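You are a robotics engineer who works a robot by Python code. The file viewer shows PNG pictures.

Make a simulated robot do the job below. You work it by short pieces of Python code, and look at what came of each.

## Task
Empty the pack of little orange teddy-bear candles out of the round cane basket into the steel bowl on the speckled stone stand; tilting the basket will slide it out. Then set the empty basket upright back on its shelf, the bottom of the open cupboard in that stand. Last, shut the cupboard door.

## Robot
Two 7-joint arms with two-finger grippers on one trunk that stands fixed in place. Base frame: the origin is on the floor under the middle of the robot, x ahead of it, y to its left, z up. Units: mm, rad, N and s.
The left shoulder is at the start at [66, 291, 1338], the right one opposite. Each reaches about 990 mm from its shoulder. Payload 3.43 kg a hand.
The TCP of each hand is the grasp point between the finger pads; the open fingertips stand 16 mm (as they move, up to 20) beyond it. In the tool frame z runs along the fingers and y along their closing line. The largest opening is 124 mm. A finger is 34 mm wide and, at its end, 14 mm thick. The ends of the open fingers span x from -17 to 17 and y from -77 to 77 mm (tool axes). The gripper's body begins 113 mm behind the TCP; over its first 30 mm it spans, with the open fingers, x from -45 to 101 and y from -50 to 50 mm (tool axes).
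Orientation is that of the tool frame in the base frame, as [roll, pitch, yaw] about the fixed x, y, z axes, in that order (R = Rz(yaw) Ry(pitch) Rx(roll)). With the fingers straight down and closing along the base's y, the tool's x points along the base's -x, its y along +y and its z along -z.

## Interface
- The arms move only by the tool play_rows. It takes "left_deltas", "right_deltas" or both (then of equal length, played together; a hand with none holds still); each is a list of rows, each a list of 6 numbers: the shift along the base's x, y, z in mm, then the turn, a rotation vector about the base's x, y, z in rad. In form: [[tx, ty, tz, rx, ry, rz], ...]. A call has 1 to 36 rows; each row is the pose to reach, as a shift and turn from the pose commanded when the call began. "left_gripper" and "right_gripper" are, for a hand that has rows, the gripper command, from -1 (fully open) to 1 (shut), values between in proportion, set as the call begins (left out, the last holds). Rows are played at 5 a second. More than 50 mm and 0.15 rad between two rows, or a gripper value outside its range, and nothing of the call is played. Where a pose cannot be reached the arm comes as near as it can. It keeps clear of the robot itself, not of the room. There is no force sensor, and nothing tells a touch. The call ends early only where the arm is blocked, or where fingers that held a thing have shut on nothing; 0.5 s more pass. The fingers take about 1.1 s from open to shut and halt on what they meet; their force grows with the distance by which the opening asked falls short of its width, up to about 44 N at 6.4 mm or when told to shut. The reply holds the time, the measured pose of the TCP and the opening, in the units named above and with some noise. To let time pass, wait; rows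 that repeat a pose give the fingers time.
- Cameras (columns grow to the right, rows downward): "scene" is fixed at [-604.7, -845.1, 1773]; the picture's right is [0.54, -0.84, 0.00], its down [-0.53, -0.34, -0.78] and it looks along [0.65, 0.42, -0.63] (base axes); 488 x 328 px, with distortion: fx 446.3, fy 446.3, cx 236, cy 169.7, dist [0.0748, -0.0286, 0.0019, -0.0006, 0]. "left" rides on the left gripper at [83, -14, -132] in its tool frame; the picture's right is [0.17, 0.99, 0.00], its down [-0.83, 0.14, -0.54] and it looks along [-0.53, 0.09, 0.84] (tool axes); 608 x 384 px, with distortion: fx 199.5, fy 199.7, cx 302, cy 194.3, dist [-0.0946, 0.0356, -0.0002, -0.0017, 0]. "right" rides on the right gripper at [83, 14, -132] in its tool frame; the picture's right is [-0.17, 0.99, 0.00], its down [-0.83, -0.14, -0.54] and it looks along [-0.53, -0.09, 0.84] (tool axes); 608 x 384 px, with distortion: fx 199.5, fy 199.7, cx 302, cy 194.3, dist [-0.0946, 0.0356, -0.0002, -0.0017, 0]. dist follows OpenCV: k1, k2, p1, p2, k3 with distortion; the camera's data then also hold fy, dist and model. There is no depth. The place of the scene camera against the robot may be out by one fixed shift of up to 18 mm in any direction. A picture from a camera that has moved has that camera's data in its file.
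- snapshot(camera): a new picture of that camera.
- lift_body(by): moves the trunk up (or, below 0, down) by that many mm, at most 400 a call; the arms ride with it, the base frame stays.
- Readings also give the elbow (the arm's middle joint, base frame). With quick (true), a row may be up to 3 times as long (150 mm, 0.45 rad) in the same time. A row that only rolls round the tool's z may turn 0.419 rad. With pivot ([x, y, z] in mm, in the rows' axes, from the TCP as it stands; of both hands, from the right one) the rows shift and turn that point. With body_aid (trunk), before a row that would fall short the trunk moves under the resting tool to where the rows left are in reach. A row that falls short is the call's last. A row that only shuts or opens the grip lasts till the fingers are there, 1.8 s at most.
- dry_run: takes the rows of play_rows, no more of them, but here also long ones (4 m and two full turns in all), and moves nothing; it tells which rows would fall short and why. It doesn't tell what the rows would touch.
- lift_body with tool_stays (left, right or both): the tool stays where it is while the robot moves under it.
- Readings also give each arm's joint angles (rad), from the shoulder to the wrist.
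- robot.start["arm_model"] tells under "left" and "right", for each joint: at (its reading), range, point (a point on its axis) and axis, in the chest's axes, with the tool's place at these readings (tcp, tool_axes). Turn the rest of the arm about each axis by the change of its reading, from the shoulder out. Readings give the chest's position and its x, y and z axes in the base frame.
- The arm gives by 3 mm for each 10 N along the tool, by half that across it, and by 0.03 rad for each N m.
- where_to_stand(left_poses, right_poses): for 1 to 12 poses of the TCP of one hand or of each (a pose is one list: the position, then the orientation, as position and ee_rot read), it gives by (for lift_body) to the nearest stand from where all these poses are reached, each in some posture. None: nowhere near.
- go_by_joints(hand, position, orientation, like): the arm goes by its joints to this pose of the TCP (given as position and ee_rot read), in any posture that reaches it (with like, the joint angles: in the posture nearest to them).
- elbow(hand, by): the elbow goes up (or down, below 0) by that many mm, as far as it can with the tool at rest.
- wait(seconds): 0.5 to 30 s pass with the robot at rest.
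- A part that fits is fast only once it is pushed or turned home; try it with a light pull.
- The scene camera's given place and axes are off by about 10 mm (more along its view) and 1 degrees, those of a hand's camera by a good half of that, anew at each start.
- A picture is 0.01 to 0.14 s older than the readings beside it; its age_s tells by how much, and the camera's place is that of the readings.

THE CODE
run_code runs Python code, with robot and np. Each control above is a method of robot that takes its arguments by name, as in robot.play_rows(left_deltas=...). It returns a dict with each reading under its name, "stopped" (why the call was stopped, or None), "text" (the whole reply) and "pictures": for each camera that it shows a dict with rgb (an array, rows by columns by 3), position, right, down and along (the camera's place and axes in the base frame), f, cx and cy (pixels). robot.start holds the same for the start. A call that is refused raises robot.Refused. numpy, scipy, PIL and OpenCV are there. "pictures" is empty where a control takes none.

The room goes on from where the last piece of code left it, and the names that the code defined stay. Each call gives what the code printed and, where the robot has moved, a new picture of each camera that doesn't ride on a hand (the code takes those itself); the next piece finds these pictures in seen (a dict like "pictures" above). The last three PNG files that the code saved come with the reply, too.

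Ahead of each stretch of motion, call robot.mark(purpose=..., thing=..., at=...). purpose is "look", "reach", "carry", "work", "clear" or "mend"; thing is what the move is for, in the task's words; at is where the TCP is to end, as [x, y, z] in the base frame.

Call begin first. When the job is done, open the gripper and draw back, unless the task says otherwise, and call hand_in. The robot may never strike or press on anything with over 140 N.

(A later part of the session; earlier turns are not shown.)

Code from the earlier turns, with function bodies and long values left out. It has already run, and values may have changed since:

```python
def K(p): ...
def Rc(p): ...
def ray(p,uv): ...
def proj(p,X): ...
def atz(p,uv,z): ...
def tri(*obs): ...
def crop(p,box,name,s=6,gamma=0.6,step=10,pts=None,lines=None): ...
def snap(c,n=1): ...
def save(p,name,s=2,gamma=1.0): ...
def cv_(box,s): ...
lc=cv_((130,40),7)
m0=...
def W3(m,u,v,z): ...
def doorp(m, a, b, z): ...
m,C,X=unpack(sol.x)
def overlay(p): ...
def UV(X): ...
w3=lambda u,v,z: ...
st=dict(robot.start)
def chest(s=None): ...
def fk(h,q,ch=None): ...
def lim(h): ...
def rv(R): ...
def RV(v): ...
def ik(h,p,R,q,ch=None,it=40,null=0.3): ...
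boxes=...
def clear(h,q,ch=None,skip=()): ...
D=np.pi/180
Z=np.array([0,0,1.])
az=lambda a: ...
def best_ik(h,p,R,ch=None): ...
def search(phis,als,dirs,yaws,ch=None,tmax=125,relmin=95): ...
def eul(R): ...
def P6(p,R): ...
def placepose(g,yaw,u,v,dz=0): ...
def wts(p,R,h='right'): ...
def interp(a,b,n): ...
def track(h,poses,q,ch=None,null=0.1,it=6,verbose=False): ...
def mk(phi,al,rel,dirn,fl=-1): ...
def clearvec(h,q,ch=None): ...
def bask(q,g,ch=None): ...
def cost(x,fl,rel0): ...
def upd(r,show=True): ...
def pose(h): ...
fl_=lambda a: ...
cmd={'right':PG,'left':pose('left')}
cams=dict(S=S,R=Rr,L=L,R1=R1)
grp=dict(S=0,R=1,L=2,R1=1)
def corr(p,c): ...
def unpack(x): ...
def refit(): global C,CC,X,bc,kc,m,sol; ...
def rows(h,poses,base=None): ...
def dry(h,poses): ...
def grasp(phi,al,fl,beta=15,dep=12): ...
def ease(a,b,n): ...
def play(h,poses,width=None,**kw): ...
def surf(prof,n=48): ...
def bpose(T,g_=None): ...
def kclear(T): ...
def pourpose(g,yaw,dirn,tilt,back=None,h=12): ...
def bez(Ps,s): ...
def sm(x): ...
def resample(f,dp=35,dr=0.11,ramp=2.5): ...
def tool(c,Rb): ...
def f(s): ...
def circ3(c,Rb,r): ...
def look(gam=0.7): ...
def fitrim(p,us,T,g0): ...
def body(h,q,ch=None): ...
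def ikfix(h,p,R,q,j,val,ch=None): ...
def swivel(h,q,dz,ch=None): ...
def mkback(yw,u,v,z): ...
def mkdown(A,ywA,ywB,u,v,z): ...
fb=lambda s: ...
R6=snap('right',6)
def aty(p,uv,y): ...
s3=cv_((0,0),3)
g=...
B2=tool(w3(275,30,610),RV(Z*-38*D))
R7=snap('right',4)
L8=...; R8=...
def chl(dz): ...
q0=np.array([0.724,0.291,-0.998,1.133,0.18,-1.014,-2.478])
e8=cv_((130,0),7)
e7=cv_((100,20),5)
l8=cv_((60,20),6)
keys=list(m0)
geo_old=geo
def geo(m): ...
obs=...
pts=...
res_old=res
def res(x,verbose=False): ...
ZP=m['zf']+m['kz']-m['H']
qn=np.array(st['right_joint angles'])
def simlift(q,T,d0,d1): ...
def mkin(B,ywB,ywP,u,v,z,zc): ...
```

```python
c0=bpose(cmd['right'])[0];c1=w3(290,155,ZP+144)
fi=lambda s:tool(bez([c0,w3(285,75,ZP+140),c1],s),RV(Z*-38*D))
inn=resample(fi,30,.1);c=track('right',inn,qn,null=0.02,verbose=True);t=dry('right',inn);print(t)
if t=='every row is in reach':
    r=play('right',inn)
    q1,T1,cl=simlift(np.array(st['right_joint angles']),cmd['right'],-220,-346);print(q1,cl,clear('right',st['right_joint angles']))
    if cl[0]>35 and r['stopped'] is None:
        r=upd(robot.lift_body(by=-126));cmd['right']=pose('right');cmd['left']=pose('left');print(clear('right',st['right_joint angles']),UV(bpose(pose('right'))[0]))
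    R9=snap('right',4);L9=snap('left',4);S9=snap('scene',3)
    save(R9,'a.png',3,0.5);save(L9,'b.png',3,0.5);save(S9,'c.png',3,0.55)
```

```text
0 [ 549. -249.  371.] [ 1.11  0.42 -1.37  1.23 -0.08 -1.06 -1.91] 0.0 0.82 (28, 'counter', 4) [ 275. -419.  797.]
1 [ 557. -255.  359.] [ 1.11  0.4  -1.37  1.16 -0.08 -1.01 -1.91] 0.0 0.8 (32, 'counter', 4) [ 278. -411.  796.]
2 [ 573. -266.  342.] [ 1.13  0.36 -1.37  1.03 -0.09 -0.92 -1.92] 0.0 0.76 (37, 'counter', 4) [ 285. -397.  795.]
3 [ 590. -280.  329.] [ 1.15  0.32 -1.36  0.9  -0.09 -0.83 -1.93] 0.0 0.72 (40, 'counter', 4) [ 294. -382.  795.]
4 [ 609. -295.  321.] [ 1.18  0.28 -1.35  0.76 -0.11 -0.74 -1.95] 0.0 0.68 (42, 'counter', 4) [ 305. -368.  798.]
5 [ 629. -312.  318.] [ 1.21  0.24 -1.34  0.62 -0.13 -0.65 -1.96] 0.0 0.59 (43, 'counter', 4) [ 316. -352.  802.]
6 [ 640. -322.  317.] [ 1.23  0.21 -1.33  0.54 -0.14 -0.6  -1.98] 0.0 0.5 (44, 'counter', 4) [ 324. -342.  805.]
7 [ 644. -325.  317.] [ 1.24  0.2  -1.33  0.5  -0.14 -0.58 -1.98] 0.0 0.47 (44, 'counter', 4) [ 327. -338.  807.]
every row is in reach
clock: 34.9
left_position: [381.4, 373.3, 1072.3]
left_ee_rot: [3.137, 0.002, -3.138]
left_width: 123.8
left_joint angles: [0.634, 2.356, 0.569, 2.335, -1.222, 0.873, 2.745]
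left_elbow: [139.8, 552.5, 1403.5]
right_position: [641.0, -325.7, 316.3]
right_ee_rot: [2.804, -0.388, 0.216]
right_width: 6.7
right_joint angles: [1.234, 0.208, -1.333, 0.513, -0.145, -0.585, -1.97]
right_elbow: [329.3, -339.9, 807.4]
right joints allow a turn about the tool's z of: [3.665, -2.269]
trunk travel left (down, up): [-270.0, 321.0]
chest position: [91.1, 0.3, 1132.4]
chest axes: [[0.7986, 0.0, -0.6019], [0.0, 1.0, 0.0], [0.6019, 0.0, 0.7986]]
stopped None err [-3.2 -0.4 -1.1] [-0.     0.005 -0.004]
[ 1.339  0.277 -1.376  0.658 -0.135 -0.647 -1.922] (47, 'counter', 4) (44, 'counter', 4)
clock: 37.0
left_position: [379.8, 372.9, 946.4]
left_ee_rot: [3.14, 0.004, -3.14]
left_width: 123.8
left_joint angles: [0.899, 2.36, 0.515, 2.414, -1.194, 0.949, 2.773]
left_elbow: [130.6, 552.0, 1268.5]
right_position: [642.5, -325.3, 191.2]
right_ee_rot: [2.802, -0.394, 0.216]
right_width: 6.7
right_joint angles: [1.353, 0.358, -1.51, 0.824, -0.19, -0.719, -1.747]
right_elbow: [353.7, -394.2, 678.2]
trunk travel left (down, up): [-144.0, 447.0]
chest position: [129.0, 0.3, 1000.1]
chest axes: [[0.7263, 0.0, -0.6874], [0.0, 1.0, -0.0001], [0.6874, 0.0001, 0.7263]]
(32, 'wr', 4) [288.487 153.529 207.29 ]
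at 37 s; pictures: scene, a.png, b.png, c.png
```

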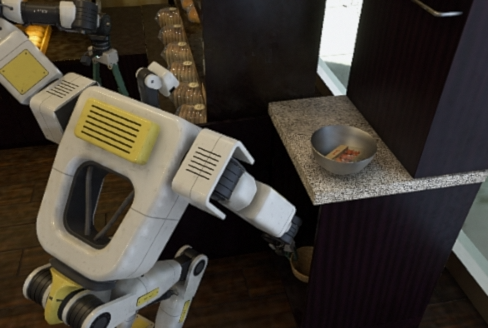

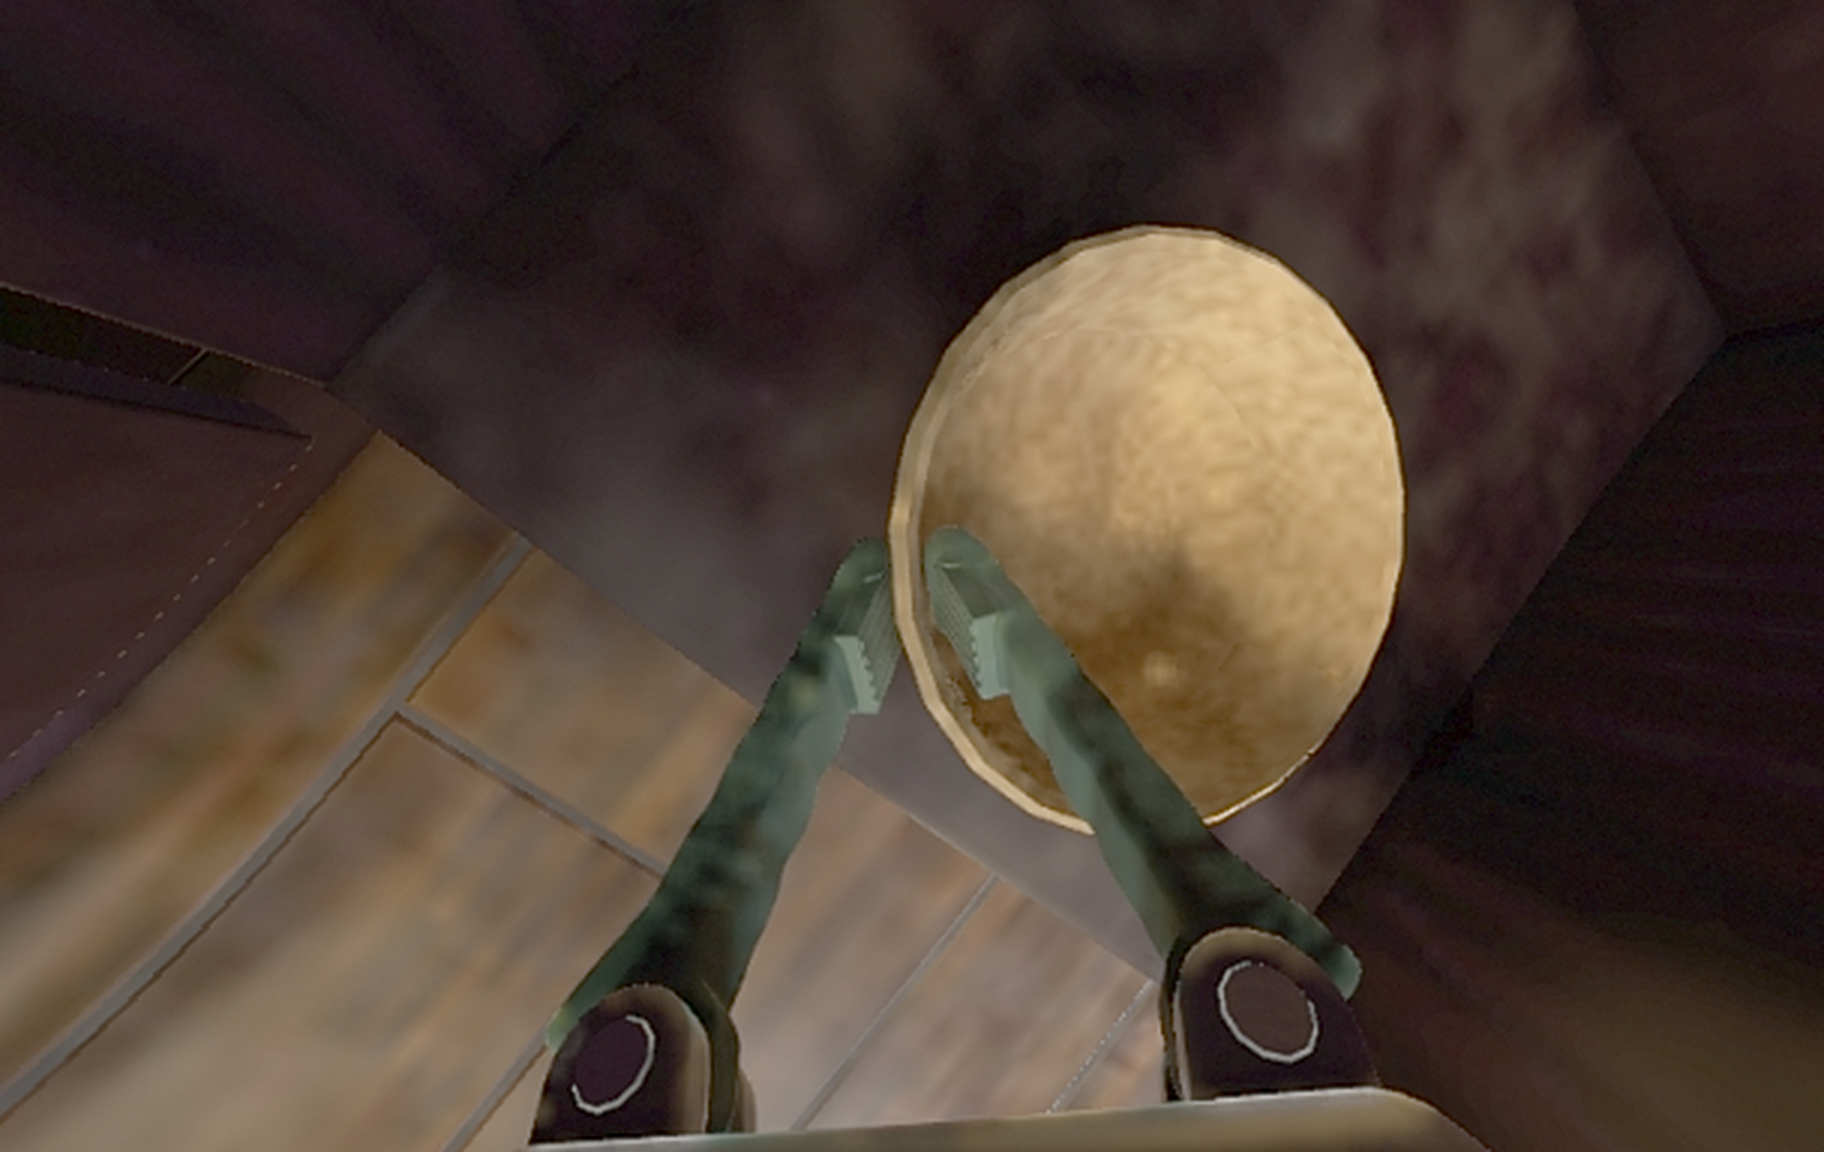

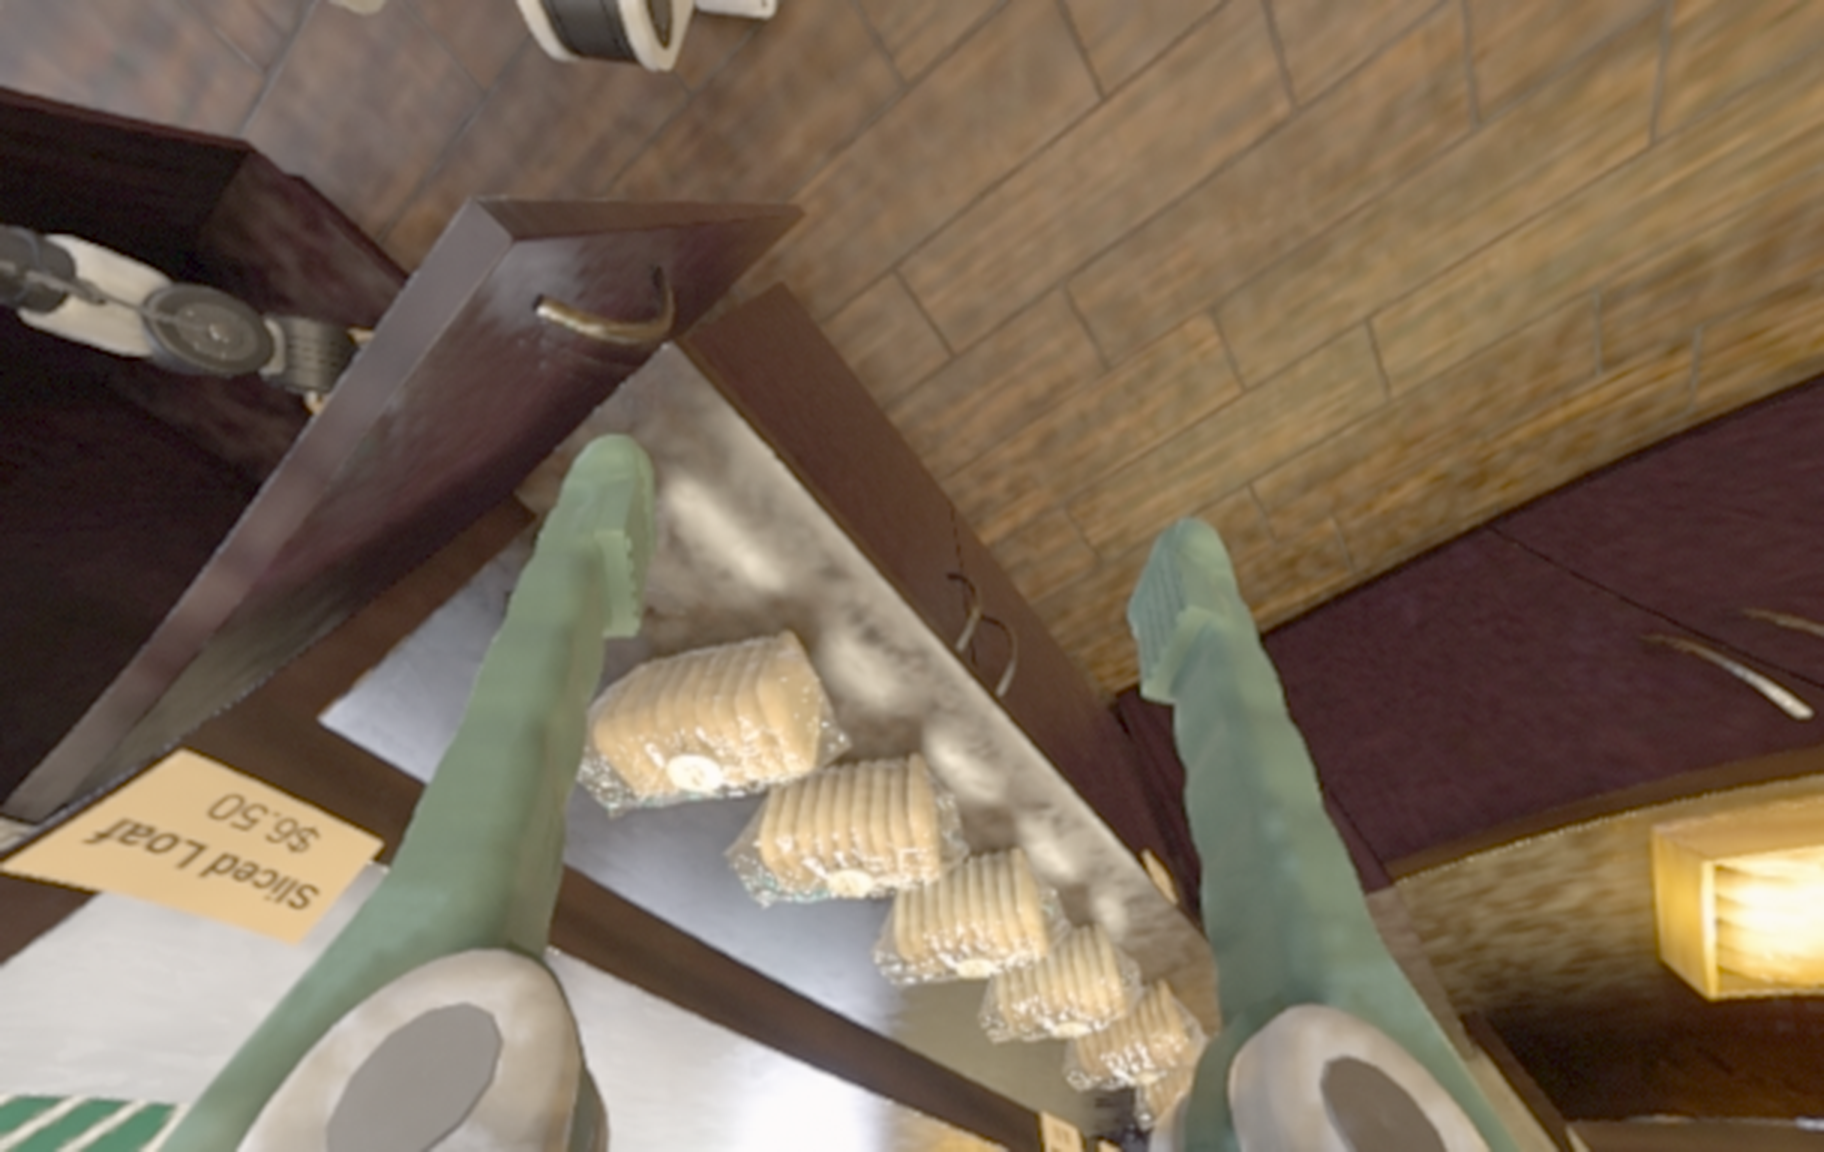

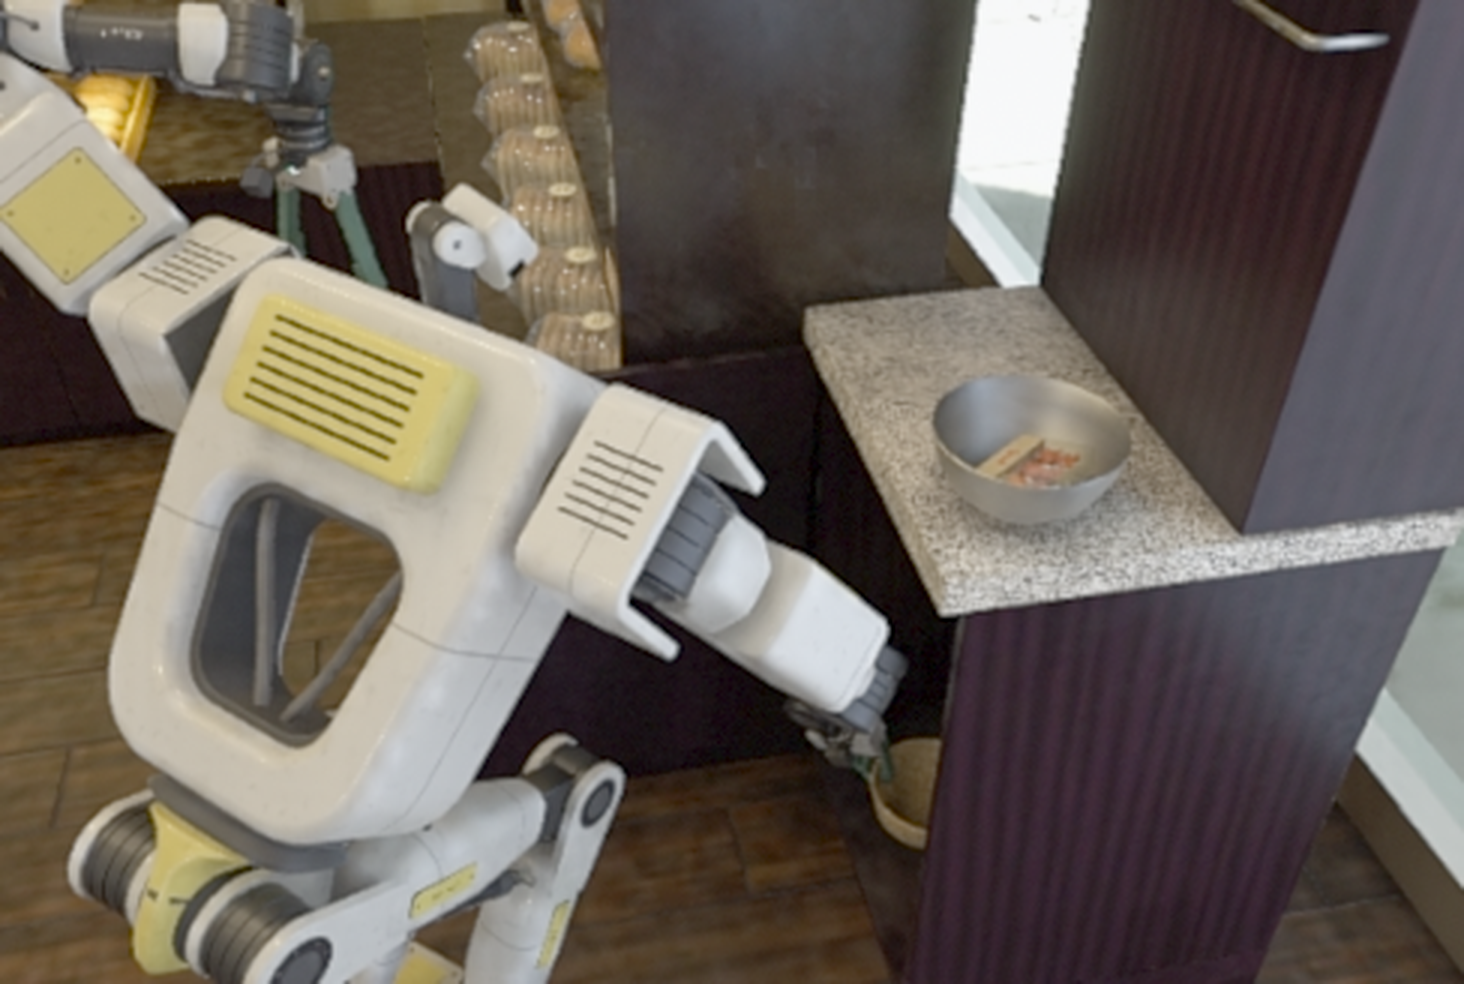

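```python
cams.update(R9=R9,L9=L9);grp.update(R9=1,L9=2)
obs+=[('R9','ff',s3((380,431),(530,544),(750,706),(990,875),(1145,977))),('R9','fl',s3((335,382),(440,266),(620,85))),('R9','fr',s3((1715,357),(1530,648),(1322,910))),('R9','fb',s3((1580,10),(1650,170),(1720,325))),
('R9','lvi',s3((10,286),(320,383))),('R9','dbi',s3((308,445),(160,620),(12,757))),('R9','dh',s3((310,437),(5,383))),
('L9','dti',s3((470,198),(255,525),(10,805))),('L9','dto',s3((513,240),(330,440))),('L9','det',s3((472,198),(513,240))),('L9','dei',s3((472,198),(795,205))),('L9','deo',s3((513,240),(650,229)))]
pts=[(n,o+([('R9',s3((399,708))[0])] if n=='j1' else [('L9',s3((538,300))[0])] if n=='h1' else [('L9',s3((657,272))[0])] if n=='h2' else [('L9',s3((672,342))[0])] if n=='low' else []),x) for n,o,x in pts]
import io,contextlib
b=io.StringIO()
with contextlib.redirect_stdout(b):refit()
print('\n'.join(l for l in b.getvalue().split('\n') if l.startswith(('R9','L9','ox','[',' ['))))
g=fitrim(C['R9'],s3((1150,225),(1070,242),(1000,286),(940,358),(905,440),(889,530),(903,660),(960,770),(1040,826),(1240,817),(1322,750),(1385,640),(1405,510),(1380,380),(1305,280),(1230,235)),pose('right'),g)
c,Rb=bpose(pose('right'));print(UV(c),Rb[:,2])
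```

```text
R9 fl [1.4 1.  1.8]
R9 fr [0.3 5.3 1.2]
R9 fb [1.  0.9 0.1]
R9 lvi [0.9 0.9]
R9 dbi [-0.4 -1.4 -1. ]
R9 dh [-0.6 -1.7]
L9 dti [-0.2  2.4  1.1]
L9 dto [ 0.4 -4. ]
ox=336.6±1, oy=-499.2±1, th=0.789, H=888.8±2, t=48.0±2, W=532.0±2, Du=311.1±1, uu=5.5±2, u0=4.6±2, v0=28.1±1, zf=118.4±2, wt=12.4±3, vb=538.3±3, hu=511.6±2, hv=10.5±1, da=-0.036, dw=526.4±2, dzt=841.0±2, dzb=105.6±3, dt=15.7±1, bu=118.3±1, bv=120.1±1, br=97.9±0, bz=973.2±2, ku=384.0±2, kv=107.5±1, kr=88.1±0, kz=961.3±2, Us=548.6±2, Vs=-234.0±1, ul=512.3±2, ve=30.0±120
[[-5.672  2.627  2.538 -0.003 -0.005 -0.002]
 [ 0.251 -1.216 -4.832  0.003  0.004 -0.001]
 [-0.577  0.431  2.924 -0.002  0.001  0.006]]
[[ 385.115  136.346  939.994]
 [  77.419 -400.121   28.894]
 [ 298.477 -623.088   23.363]
 [ 330.147  148.546  939.637]
 [ 440.125  150.263  937.588]
 [ 442.496   70.606  915.431]
 [ 461.48  -113.096   -0.709]
 [ 291.289 -113.246   -0.035]
 [ 470.009 -339.471    0.285]
 [ 510.186 -472.412  773.552]
 [ 513.204 -478.134  635.834]
 [ 549.478 -439.483  602.965]]
[ 683.444 -302.36   961.267] [ 505.178 -499.801  973.234]
shift [-2.3 -4.4 -0.7] rot deg [0.7 0.4] res [-0.3  0.2  0.3  0.2 -0.3 -0.4 -0.1  0.6 -0.3 -0.1  0.   0.2 -0.4  0.5 -0.4  0.1 -0.3 -0.5  0.1]
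[284.132 154.92  206.622] [-0.004 -0.014  1.   ]
at 37 s; pictures: none, as the robot has not moved
```

```python
c0,Rb0=bpose(cmd['right']);c1=w3(287,162,189)
T1=tool(c1,RV(np.cross(Rb0[:,2],Z))@Rb0);T0=cmd['right']
pa=[(np.r_[(T0[0]+(T1[0]-T0[0])*a)[:2],T0[0][2]+(T1[0][2]-T0[0][2])*b],RV(rv(T1[1]@T0[1].T)*a)@T0[1]) for a,b in ((.35,.18),(.8,.45),(1,.7),(1,.88),(1,1))]
robot.mark(purpose='carry',thing='empty basket onto the bottom of the cupboard',at=fl_(T1[0]))
r=play('right',pa)
R10=corr(snap('right',4),CC[1]);crop(R10,(200,30,540,330),'a.png',4,0.5,step=0,lines=[proj(R10,circ3(*bpose(pose('right')),m['kr']))]);print(UV(bpose(pose('right'))[0]))
```

```text
clock: 38.3
left_position: [380.6, 373.1, 947.0]
left_ee_rot: [3.14, 0.002, 3.141]
left_width: 123.8
left_joint angles: [0.897, 2.36, 0.513, 2.414, -1.192, 0.948, 2.773]
left_elbow: [134.5, 550.7, 1271.2]
right_position: [651.3, -323.9, 176.4]
right_ee_rot: [2.787, -0.387, 0.222]
right_width: 6.3
right_joint angles: [1.356, 0.267, -1.515, 0.644, -0.178, -0.642, -1.772]
right_elbow: [359.0, -362.1, 673.1]
right joints allow a turn about the tool's z of: [4.014, -2.269]
trunk travel left (down, up): [-144.0, 447.0]
chest position: [129.7, -0.1, 998.8]
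chest axes: [[0.7268, -0.0004, -0.6868], [0.0, 1.0, -0.0006], [0.6868, 0.0004, 0.7268]]
stopped None err [1.8 4.6 3.9] [-0.001 -0.     0.   ]
[291.557 160.069 193.03 ]
at 38 s; pictures: scene, a.png
```

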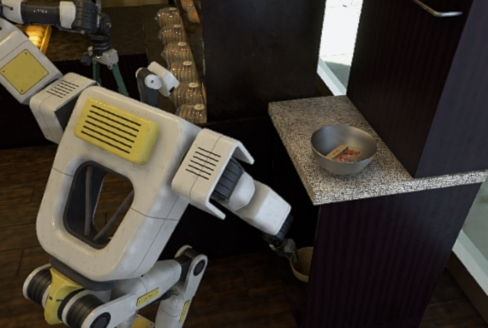

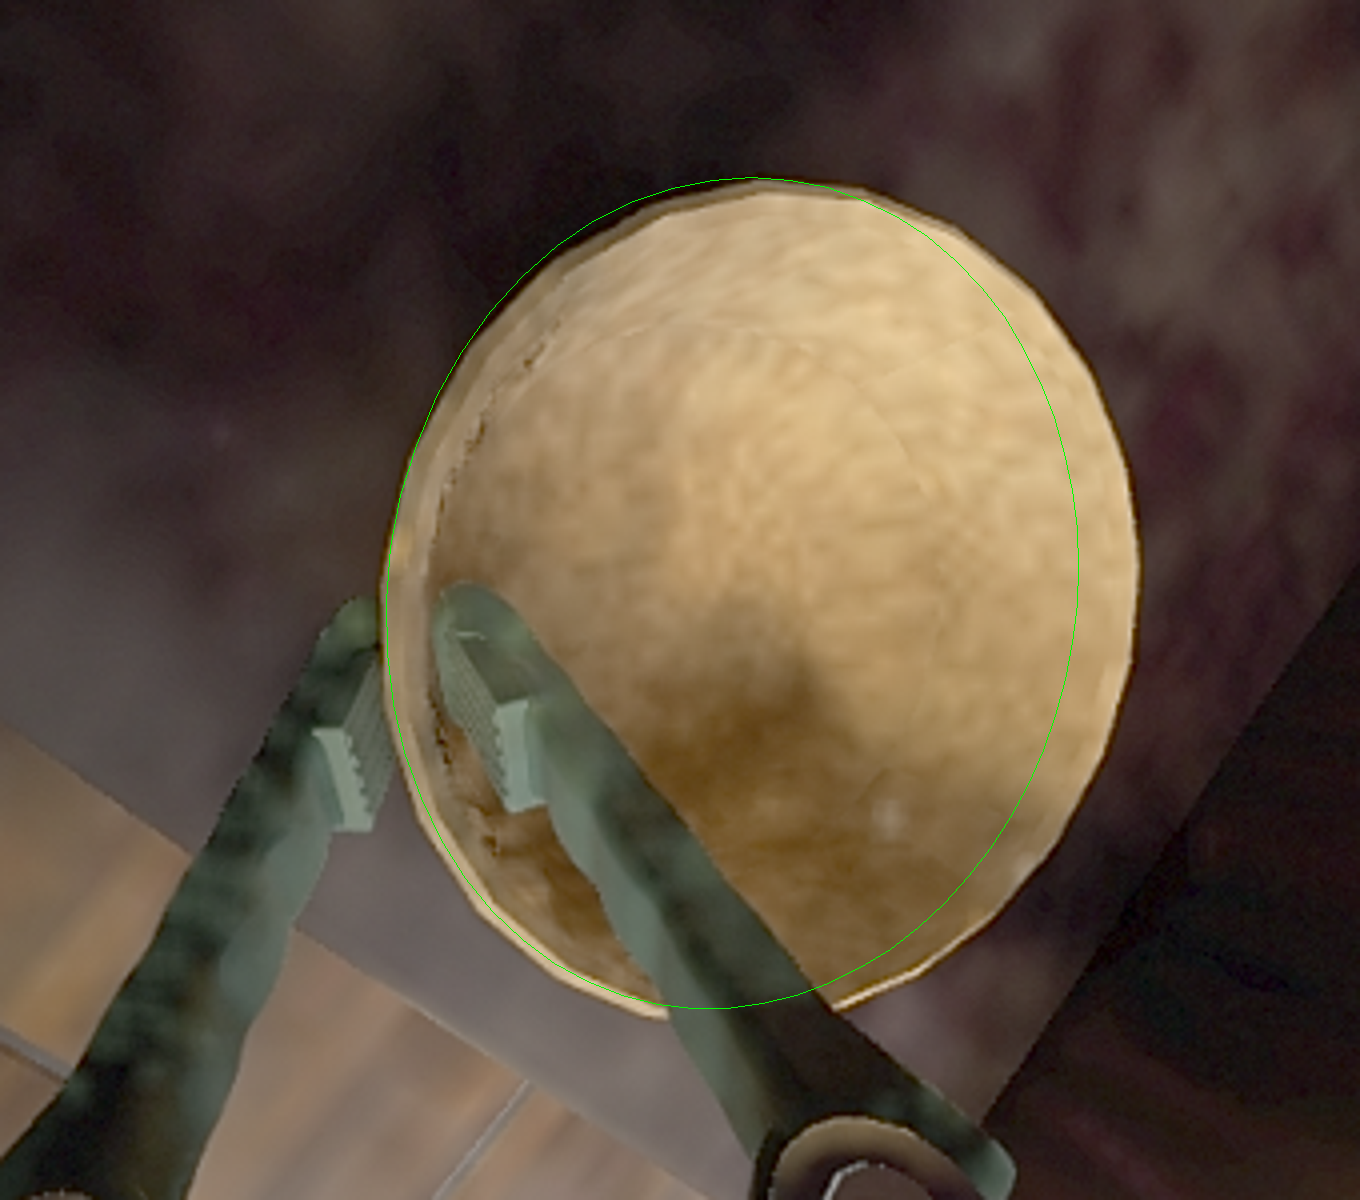

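```python
robot.mark(purpose='clear',thing='empty basket on its shelf',at=[190.,-450.,420.])
r=play('right',[cmd['right']],52)
R11=corr(snap('right',4),CC[1]);crop(R11,(200,30,540,330),'a.png',4,0.5,step=0)
def chl(dz):
    return np.array([np.interp(-dz,[0,220,346],[48.4,91,129]),0,np.interp(-dz,[0,220,346],[1345.5,1132.5,1000])]),RV([0,np.interp(-dz,[0,220,346],[.4154,.6458,.758]),0])
print('knee',aty(C['S'],s3((533,832))[0],-175),aty(C['S'],s3((577,808))[0],-175),aty(C['S'],s3((600,797))[0],-175))
print('left knee front',[atz(C['L9'],s3((610,65))[0],z).round() for z in (480,520)],[atz(C['L8'],s3((650,42))[0],z).round() for z in (520,560)])
qn=np.array(st['right_joint angles'])
for top in (-240,-220,-190):
    q1,T1,cl=simlift(qn,pose('right'),-346,top);print(top,q1.round(2),cl)
    Rend=RV(Z*-10*D)@np.diag([1,-1,-1.]);w=rv(Rend@T1[1].T)
    fo=lambda s:(bez([T1[0],[520,-250,T1[0][2]-20],[330,-330,top+420],[170,-450,top+420]],s),RV(w*s)@T1[1])
    o=resample(fo,42,.12);c=track('right',o,q1,chl(top),null=0.02,verbose=top==-220);print(c[:3])
```

```text
clock: 39.2
left_position: [381.0, 373.3, 946.2]
left_ee_rot: [3.14, 0.002, 3.141]
left_width: 123.8
left_joint angles: [0.897, 2.36, 0.515, 2.414, -1.192, 0.949, 2.773]
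left_elbow: [134.5, 550.7, 1271.2]
right_position: [649.9, -328.6, 170.7]
right_ee_rot: [2.794, -0.379, 0.218]
right_width: 52.4
right_joint angles: [1.353, 0.26, -1.513, 0.614, -0.178, -0.62, -1.773]
right_elbow: [360.5, -357.4, 672.7]
right joints allow a turn about the tool's z of: [4.014, -2.269]
trunk travel left (down, up): [-144.0, 447.0]
chest position: [129.4, 0.4, 999.4]
chest axes: [[0.726, 0.0, -0.6877], [0.0, 1.0, 0.0], [0.6877, 0.0, 0.726]]
stopped None err [ 0.4 -0.1 -1.8] [ 0.003  0.009 -0.001]
knee [  54. -175.  577.] [ 128. -175.  540.] [ 169. -175.  516.]
left knee front [array([236., 117., 480.]), array([241., 133., 520.])] [array([205., 117., 520.]), array([211., 131., 560.])]
-240 [ 1.2   0.15 -1.1   0.43 -0.03 -0.57 -2.26] (70, 'counter', 4)
(0.0, (-70, 'door', 8, 1), 1441.4)
-220 [ 1.21  0.12 -1.14  0.33 -0.05 -0.52 -2.22] (69, 'counter', 4)
0 [ 643. -325.  296.] [ 1.2   0.11 -1.09  0.33 -0.03 -0.52 -2.27] 10.5 0.3 (73, 'counter', 4) [ 321. -304.  800.]
1 [ 622. -315.  292.] [ 1.21  0.03 -1.07  0.19 -0.03 -0.45 -2.26] 0.0 0.15 (89, 'counter', 4) [ 326. -275.  803.]
2 [ 586. -303.  284.] [ 1.11  0.17 -1.11  0.53 -0.07 -0.63 -2.15] 0.0 0.5 (81, 'counter', 4) [ 292. -329.  784.]
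3 [ 548. -298.  275.] [ 1.04  0.23 -1.09  0.67 -0.09 -0.69 -2.12] 0.0 0.63 (87, 'counter', 4) [ 267. -350.  774.]
4 [ 510. -298.  265.] [ 0.98  0.27 -1.08  0.76 -0.1  -0.71 -2.08] 0.0 0.67 (94, 'counter', 4) [ 244. -367.  768.]
5 [ 473. -303.  254.] [ 0.92  0.31 -1.06  0.83 -0.11 -0.72 -2.06] 0.0 0.71 (100, 'counter', 4) [ 222. -382.  763.]
6 [ 436. -311.  245.] [ 0.86  0.35 -1.04  0.88 -0.12 -0.71 -2.03] 0.0 0.75 (107, 'counter', 4) [ 201. -396.  761.]
7 [ 399. -322.  235.] [ 0.8   0.38 -1.02  0.91 -0.13 -0.68 -2.  ] 0.0 0.78 (116, 'counter', 4) [ 181. -409.  760.]
8 [ 364. -336.  227.] [ 0.75  0.42 -1.01  0.93 -0.14 -0.65 -1.98] 0.0 0.82 (112, 'wr', 8) [ 162. -422.  761.]
9 [ 329. -352.  219.] [ 0.7   0.45 -0.99  0.94 -0.15 -0.61 -1.95] 0.0 0.85 (108, 'wr', 8) [ 144. -434.  764.]
10 [ 294. -369.  212.] [ 0.65  0.48 -0.98  0.94 -0.17 -0.55 -1.93] 0.0 0.88 (96, 'wr', 12) [ 128. -445.  767.]
11 [ 261. -389.  207.] [ 0.61  0.51 -0.96  0.94 -0.18 -0.49 -1.91] 0.0 0.9 (80, 'wr', 12) [ 113. -456.  772.]
12 [ 228. -409.  203.] [ 0.57  0.54 -0.95  0.92 -0.2  -0.43 -1.89] 0.0 0.88 (75, 'wr', 12) [ 100. -467.  777.]
13 [ 195. -432.  201.] [ 0.54  0.57 -0.93  0.89 -0.22 -0.36 -1.88] 0.0 0.86 (78, 'wr', 12) [  89. -476.  782.]
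14 [ 176. -445.  200.] [ 0.52  0.58 -0.93  0.87 -0.23 -0.31 -1.87] 0.0 0.84 (85, 'wr', 12) [  83. -482.  786.]
15 [ 170. -450.  200.] [ 0.51  0.59 -0.92  0.87 -0.24 -0.29 -1.87] 0.0 0.83 (88, 'wr', 12) [  81. -484.  787.]
(0.15, (73, 'counter', 4, 0), 10.5)
-190 [ 1.24 -0.02 -1.14  0.03 -0.05 -0.36 -2.23] (46, 'door', 12)
(0.0, (75, 'wr', 12, 12), 12.7)
at 39 s; pictures: scene, a.png
```

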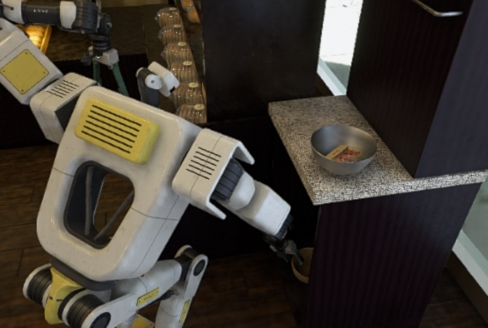

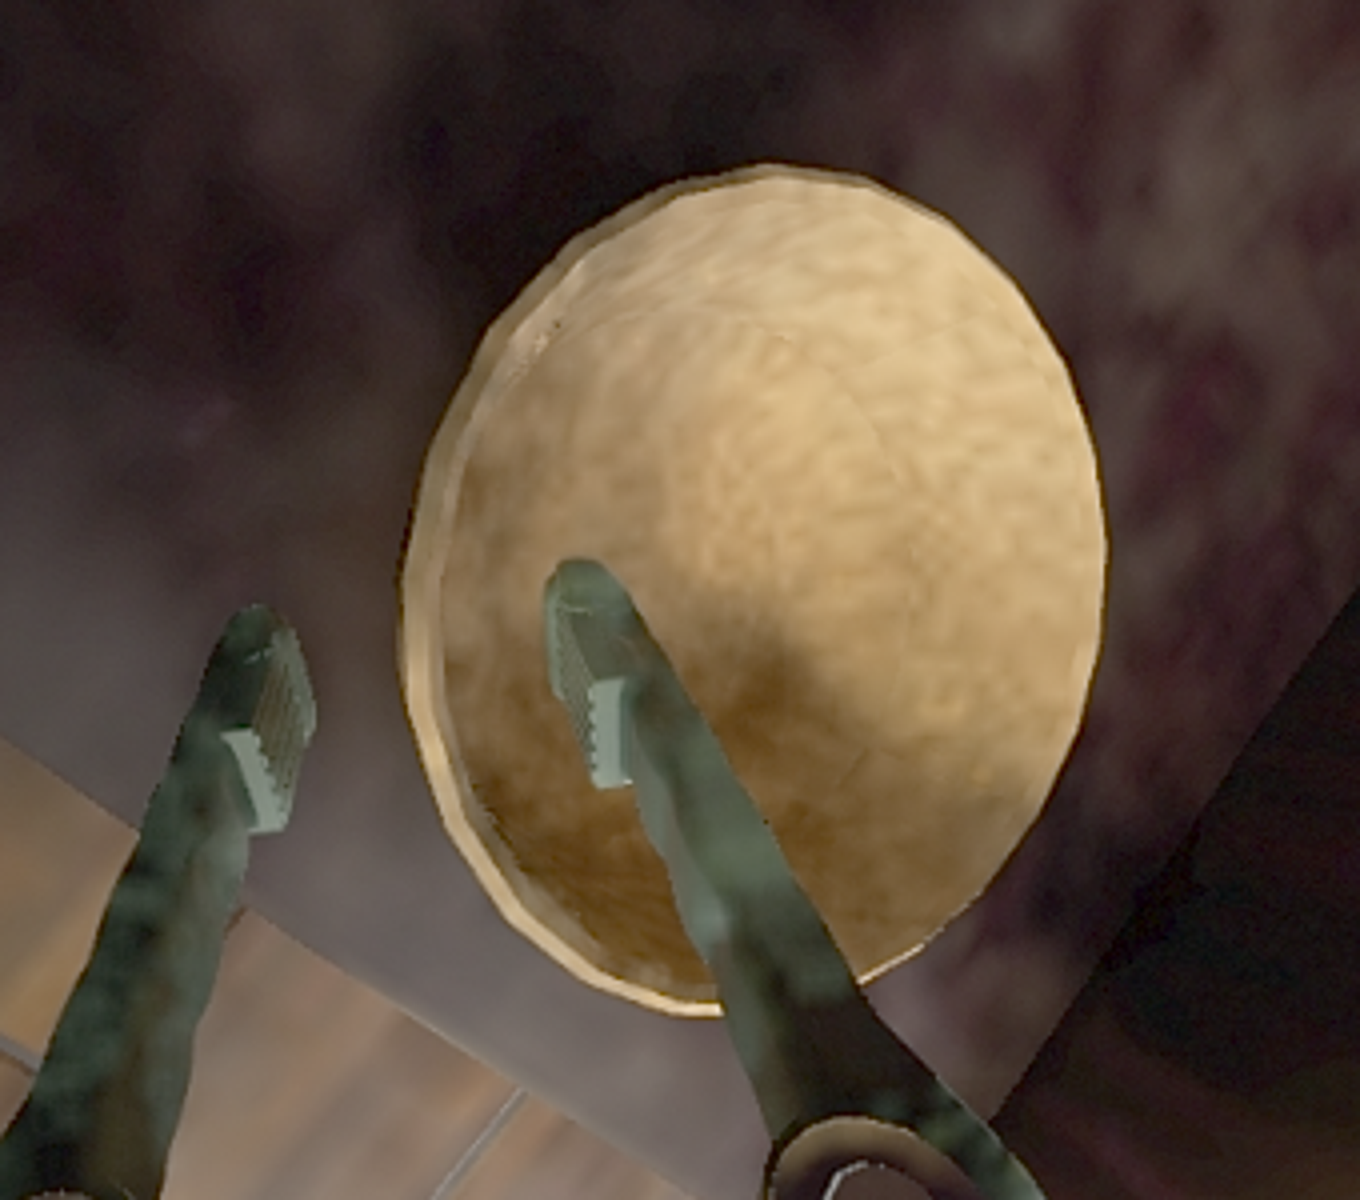

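```python
r=upd(robot.lift_body(by=80));cmd['right']=pose('right');cmd['left']=pose('left')
R12=corr(snap('right',4),CC[1]);save(R12,'a.png',2,0.5)
T1=cmd['right'];Rend=RV(Z*-10*D)@np.diag([1,-1,-1.]);w=rv(Rend@T1[1].T)
fo=lambda s:(bez([T1[0],[530,-245,T1[0][2]-5],[320,-320,150],[140,-460,150]],s),RV(w*s)@T1[1])
o=resample(fo,42,.12);c=track('right',o,np.array(st['right_joint angles']),null=0.02,verbose=True);t=dry('right',o);print(c[:3],t)
if t=='every row is in reach' and c[1][0]>40:
    robot.mark(purpose='clear',thing='cupboard',at=fl_(o[-1][0]))
    r=play('right',o);save(snap('right',3),'b.png',2,0.5)
```

```text
clock: 40.8
left_position: [380.5, 372.8, 1025.1]
left_ee_rot: [-3.141, 0.001, 3.138]
left_width: 123.8
left_joint angles: [0.764, 2.403, 0.466, 2.368, -1.126, 0.895, 2.761]
left_elbow: [126.7, 538.0, 1370.4]
right_position: [648.4, -327.1, 252.6]
right_ee_rot: [2.79, -0.377, 0.223]
right_width: 52.4
right_joint angles: [1.26, 0.042, -1.093, 0.178, -0.012, -0.431, -2.281]
right_elbow: [342.6, -280.8, 756.6]
trunk travel left (down, up): [-224.0, 367.0]
chest position: [105.3, -0.5, 1085.3]
chest axes: [[0.7737, -0.0001, -0.6336], [0.0001, 1.0, 0.0], [0.6336, -0.0001, 0.7737]]
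0 [ 642. -323.  252.] [ 1.22  0.13 -1.14  0.38 -0.04 -0.55 -2.21] 0.0 0.35 (83, 'counter', 3) [ 329. -311.  748.]
1 [ 621. -312.  250.] [ 1.17  0.19 -1.13  0.55 -0.05 -0.64 -2.18] 0.0 0.51 (82, 'counter', 3) [ 312. -334.  740.]
2 [ 585. -299.  244.] [ 1.1   0.24 -1.11  0.7  -0.07 -0.72 -2.14] 0.0 0.64 (86, 'counter', 3) [ 288. -355.  731.]
3 [ 548. -294.  235.] [ 1.04  0.28 -1.09  0.81 -0.08 -0.76 -2.11] 0.0 0.68 (92, 'counter', 3) [ 266. -370.  723.]
4 [ 510. -294.  225.] [ 0.98  0.31 -1.07  0.88 -0.08 -0.78 -2.08] 0.0 0.71 (98, 'counter', 3) [ 244. -383.  718.]
5 [ 473. -298.  215.] [ 0.92  0.34 -1.06  0.93 -0.09 -0.78 -2.05] 0.0 0.75 (105, 'wr', 4) [ 222. -395.  715.]
6 [ 436. -305.  205.] [ 0.86  0.38 -1.05  0.97 -0.09 -0.76 -2.03] 0.0 0.78 (112, 'counter', 3) [ 202. -407.  713.]
7 [ 400. -316.  195.] [ 0.81  0.41 -1.04  0.99 -0.1  -0.73 -2.  ] 0.0 0.81 (118, 'wr', 6) [ 182. -418.  713.]
8 [ 365. -328.  185.] [ 0.76  0.43 -1.02  1.01 -0.1  -0.69 -1.98] 0.0 0.84 (118, 'wr', 8) [ 164. -429.  714.]
9 [ 330. -343.  177.] [ 0.71  0.46 -1.01  1.01 -0.11 -0.65 -1.96] 0.0 0.86 (116, 'wr', 8) [ 146. -439.  717.]
10 [ 296. -360.  169.] [ 0.66  0.49 -1.    1.   -0.12 -0.59 -1.94] 0.0 0.89 (108, 'wr', 12) [ 131. -449.  720.]
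11 [ 262. -378.  162.] [ 0.62  0.52 -0.99  0.99 -0.13 -0.53 -1.92] 0.0 0.92 (93, 'wr', 12) [ 116. -458.  725.]
12 [ 229. -398.  157.] [ 0.58  0.54 -0.98  0.97 -0.13 -0.46 -1.9 ] 0.0 0.93 (87, 'wr', 12) [ 103. -467.  729.]
13 [ 196. -419.  153.] [ 0.55  0.57 -0.97  0.94 -0.15 -0.39 -1.88] 0.0 0.9 (89, 'wr', 12) [  92. -475.  734.]
14 [ 165. -441.  151.] [ 0.51  0.59 -0.96  0.9  -0.16 -0.31 -1.87] 0.0 0.86 (99, 'wr', 12) [  81. -483.  740.]
15 [ 146. -455.  150.] [ 0.5   0.6  -0.96  0.87 -0.17 -0.26 -1.86] 0.0 0.84 (110, 'wr', 12) [  76. -487.  743.]
16 [ 140. -460.  150.] [ 0.49  0.6  -0.96  0.86 -0.17 -0.25 -1.86] 0.0 0.83 (114, 'wr', 12) [  75. -488.  744.]
(0.35, (82, 'counter', 3, 1), 0.0) every row is in reach
clock: 44.5
left_position: [381.0, 373.4, 1026.2]
left_ee_rot: [-3.141, -0.001, 3.138]
left_width: 123.8
left_joint angles: [0.763, 2.407, 0.468, 2.365, -1.126, 0.897, 2.759]
left_elbow: [123.5, 534.8, 1372.3]
right_position: [140.2, -461.5, 150.6]
right_ee_rot: [-3.136, -0.005, -0.178]
right_width: 52.4
right_joint angles: [0.454, 0.578, -0.833, 0.846, -0.192, -0.244, -1.958]
right_elbow: [63.4, -479.6, 740.7]
right joints allow a turn about the tool's z of: [2.967, -2.269]
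trunk travel left (down, up): [-224.0, 367.0]
chest position: [104.0, 0.0, 1086.6]
chest axes: [[0.7742, 0.0, -0.6329], [0.0, 1.0, 0.0001], [0.6329, -0.0001, 0.7742]]
stopped None err [ 0.2 -1.5  0.6] [ 0.005 -0.006 -0.003]
at 45 s; pictures: scene, a.png, b.png
```

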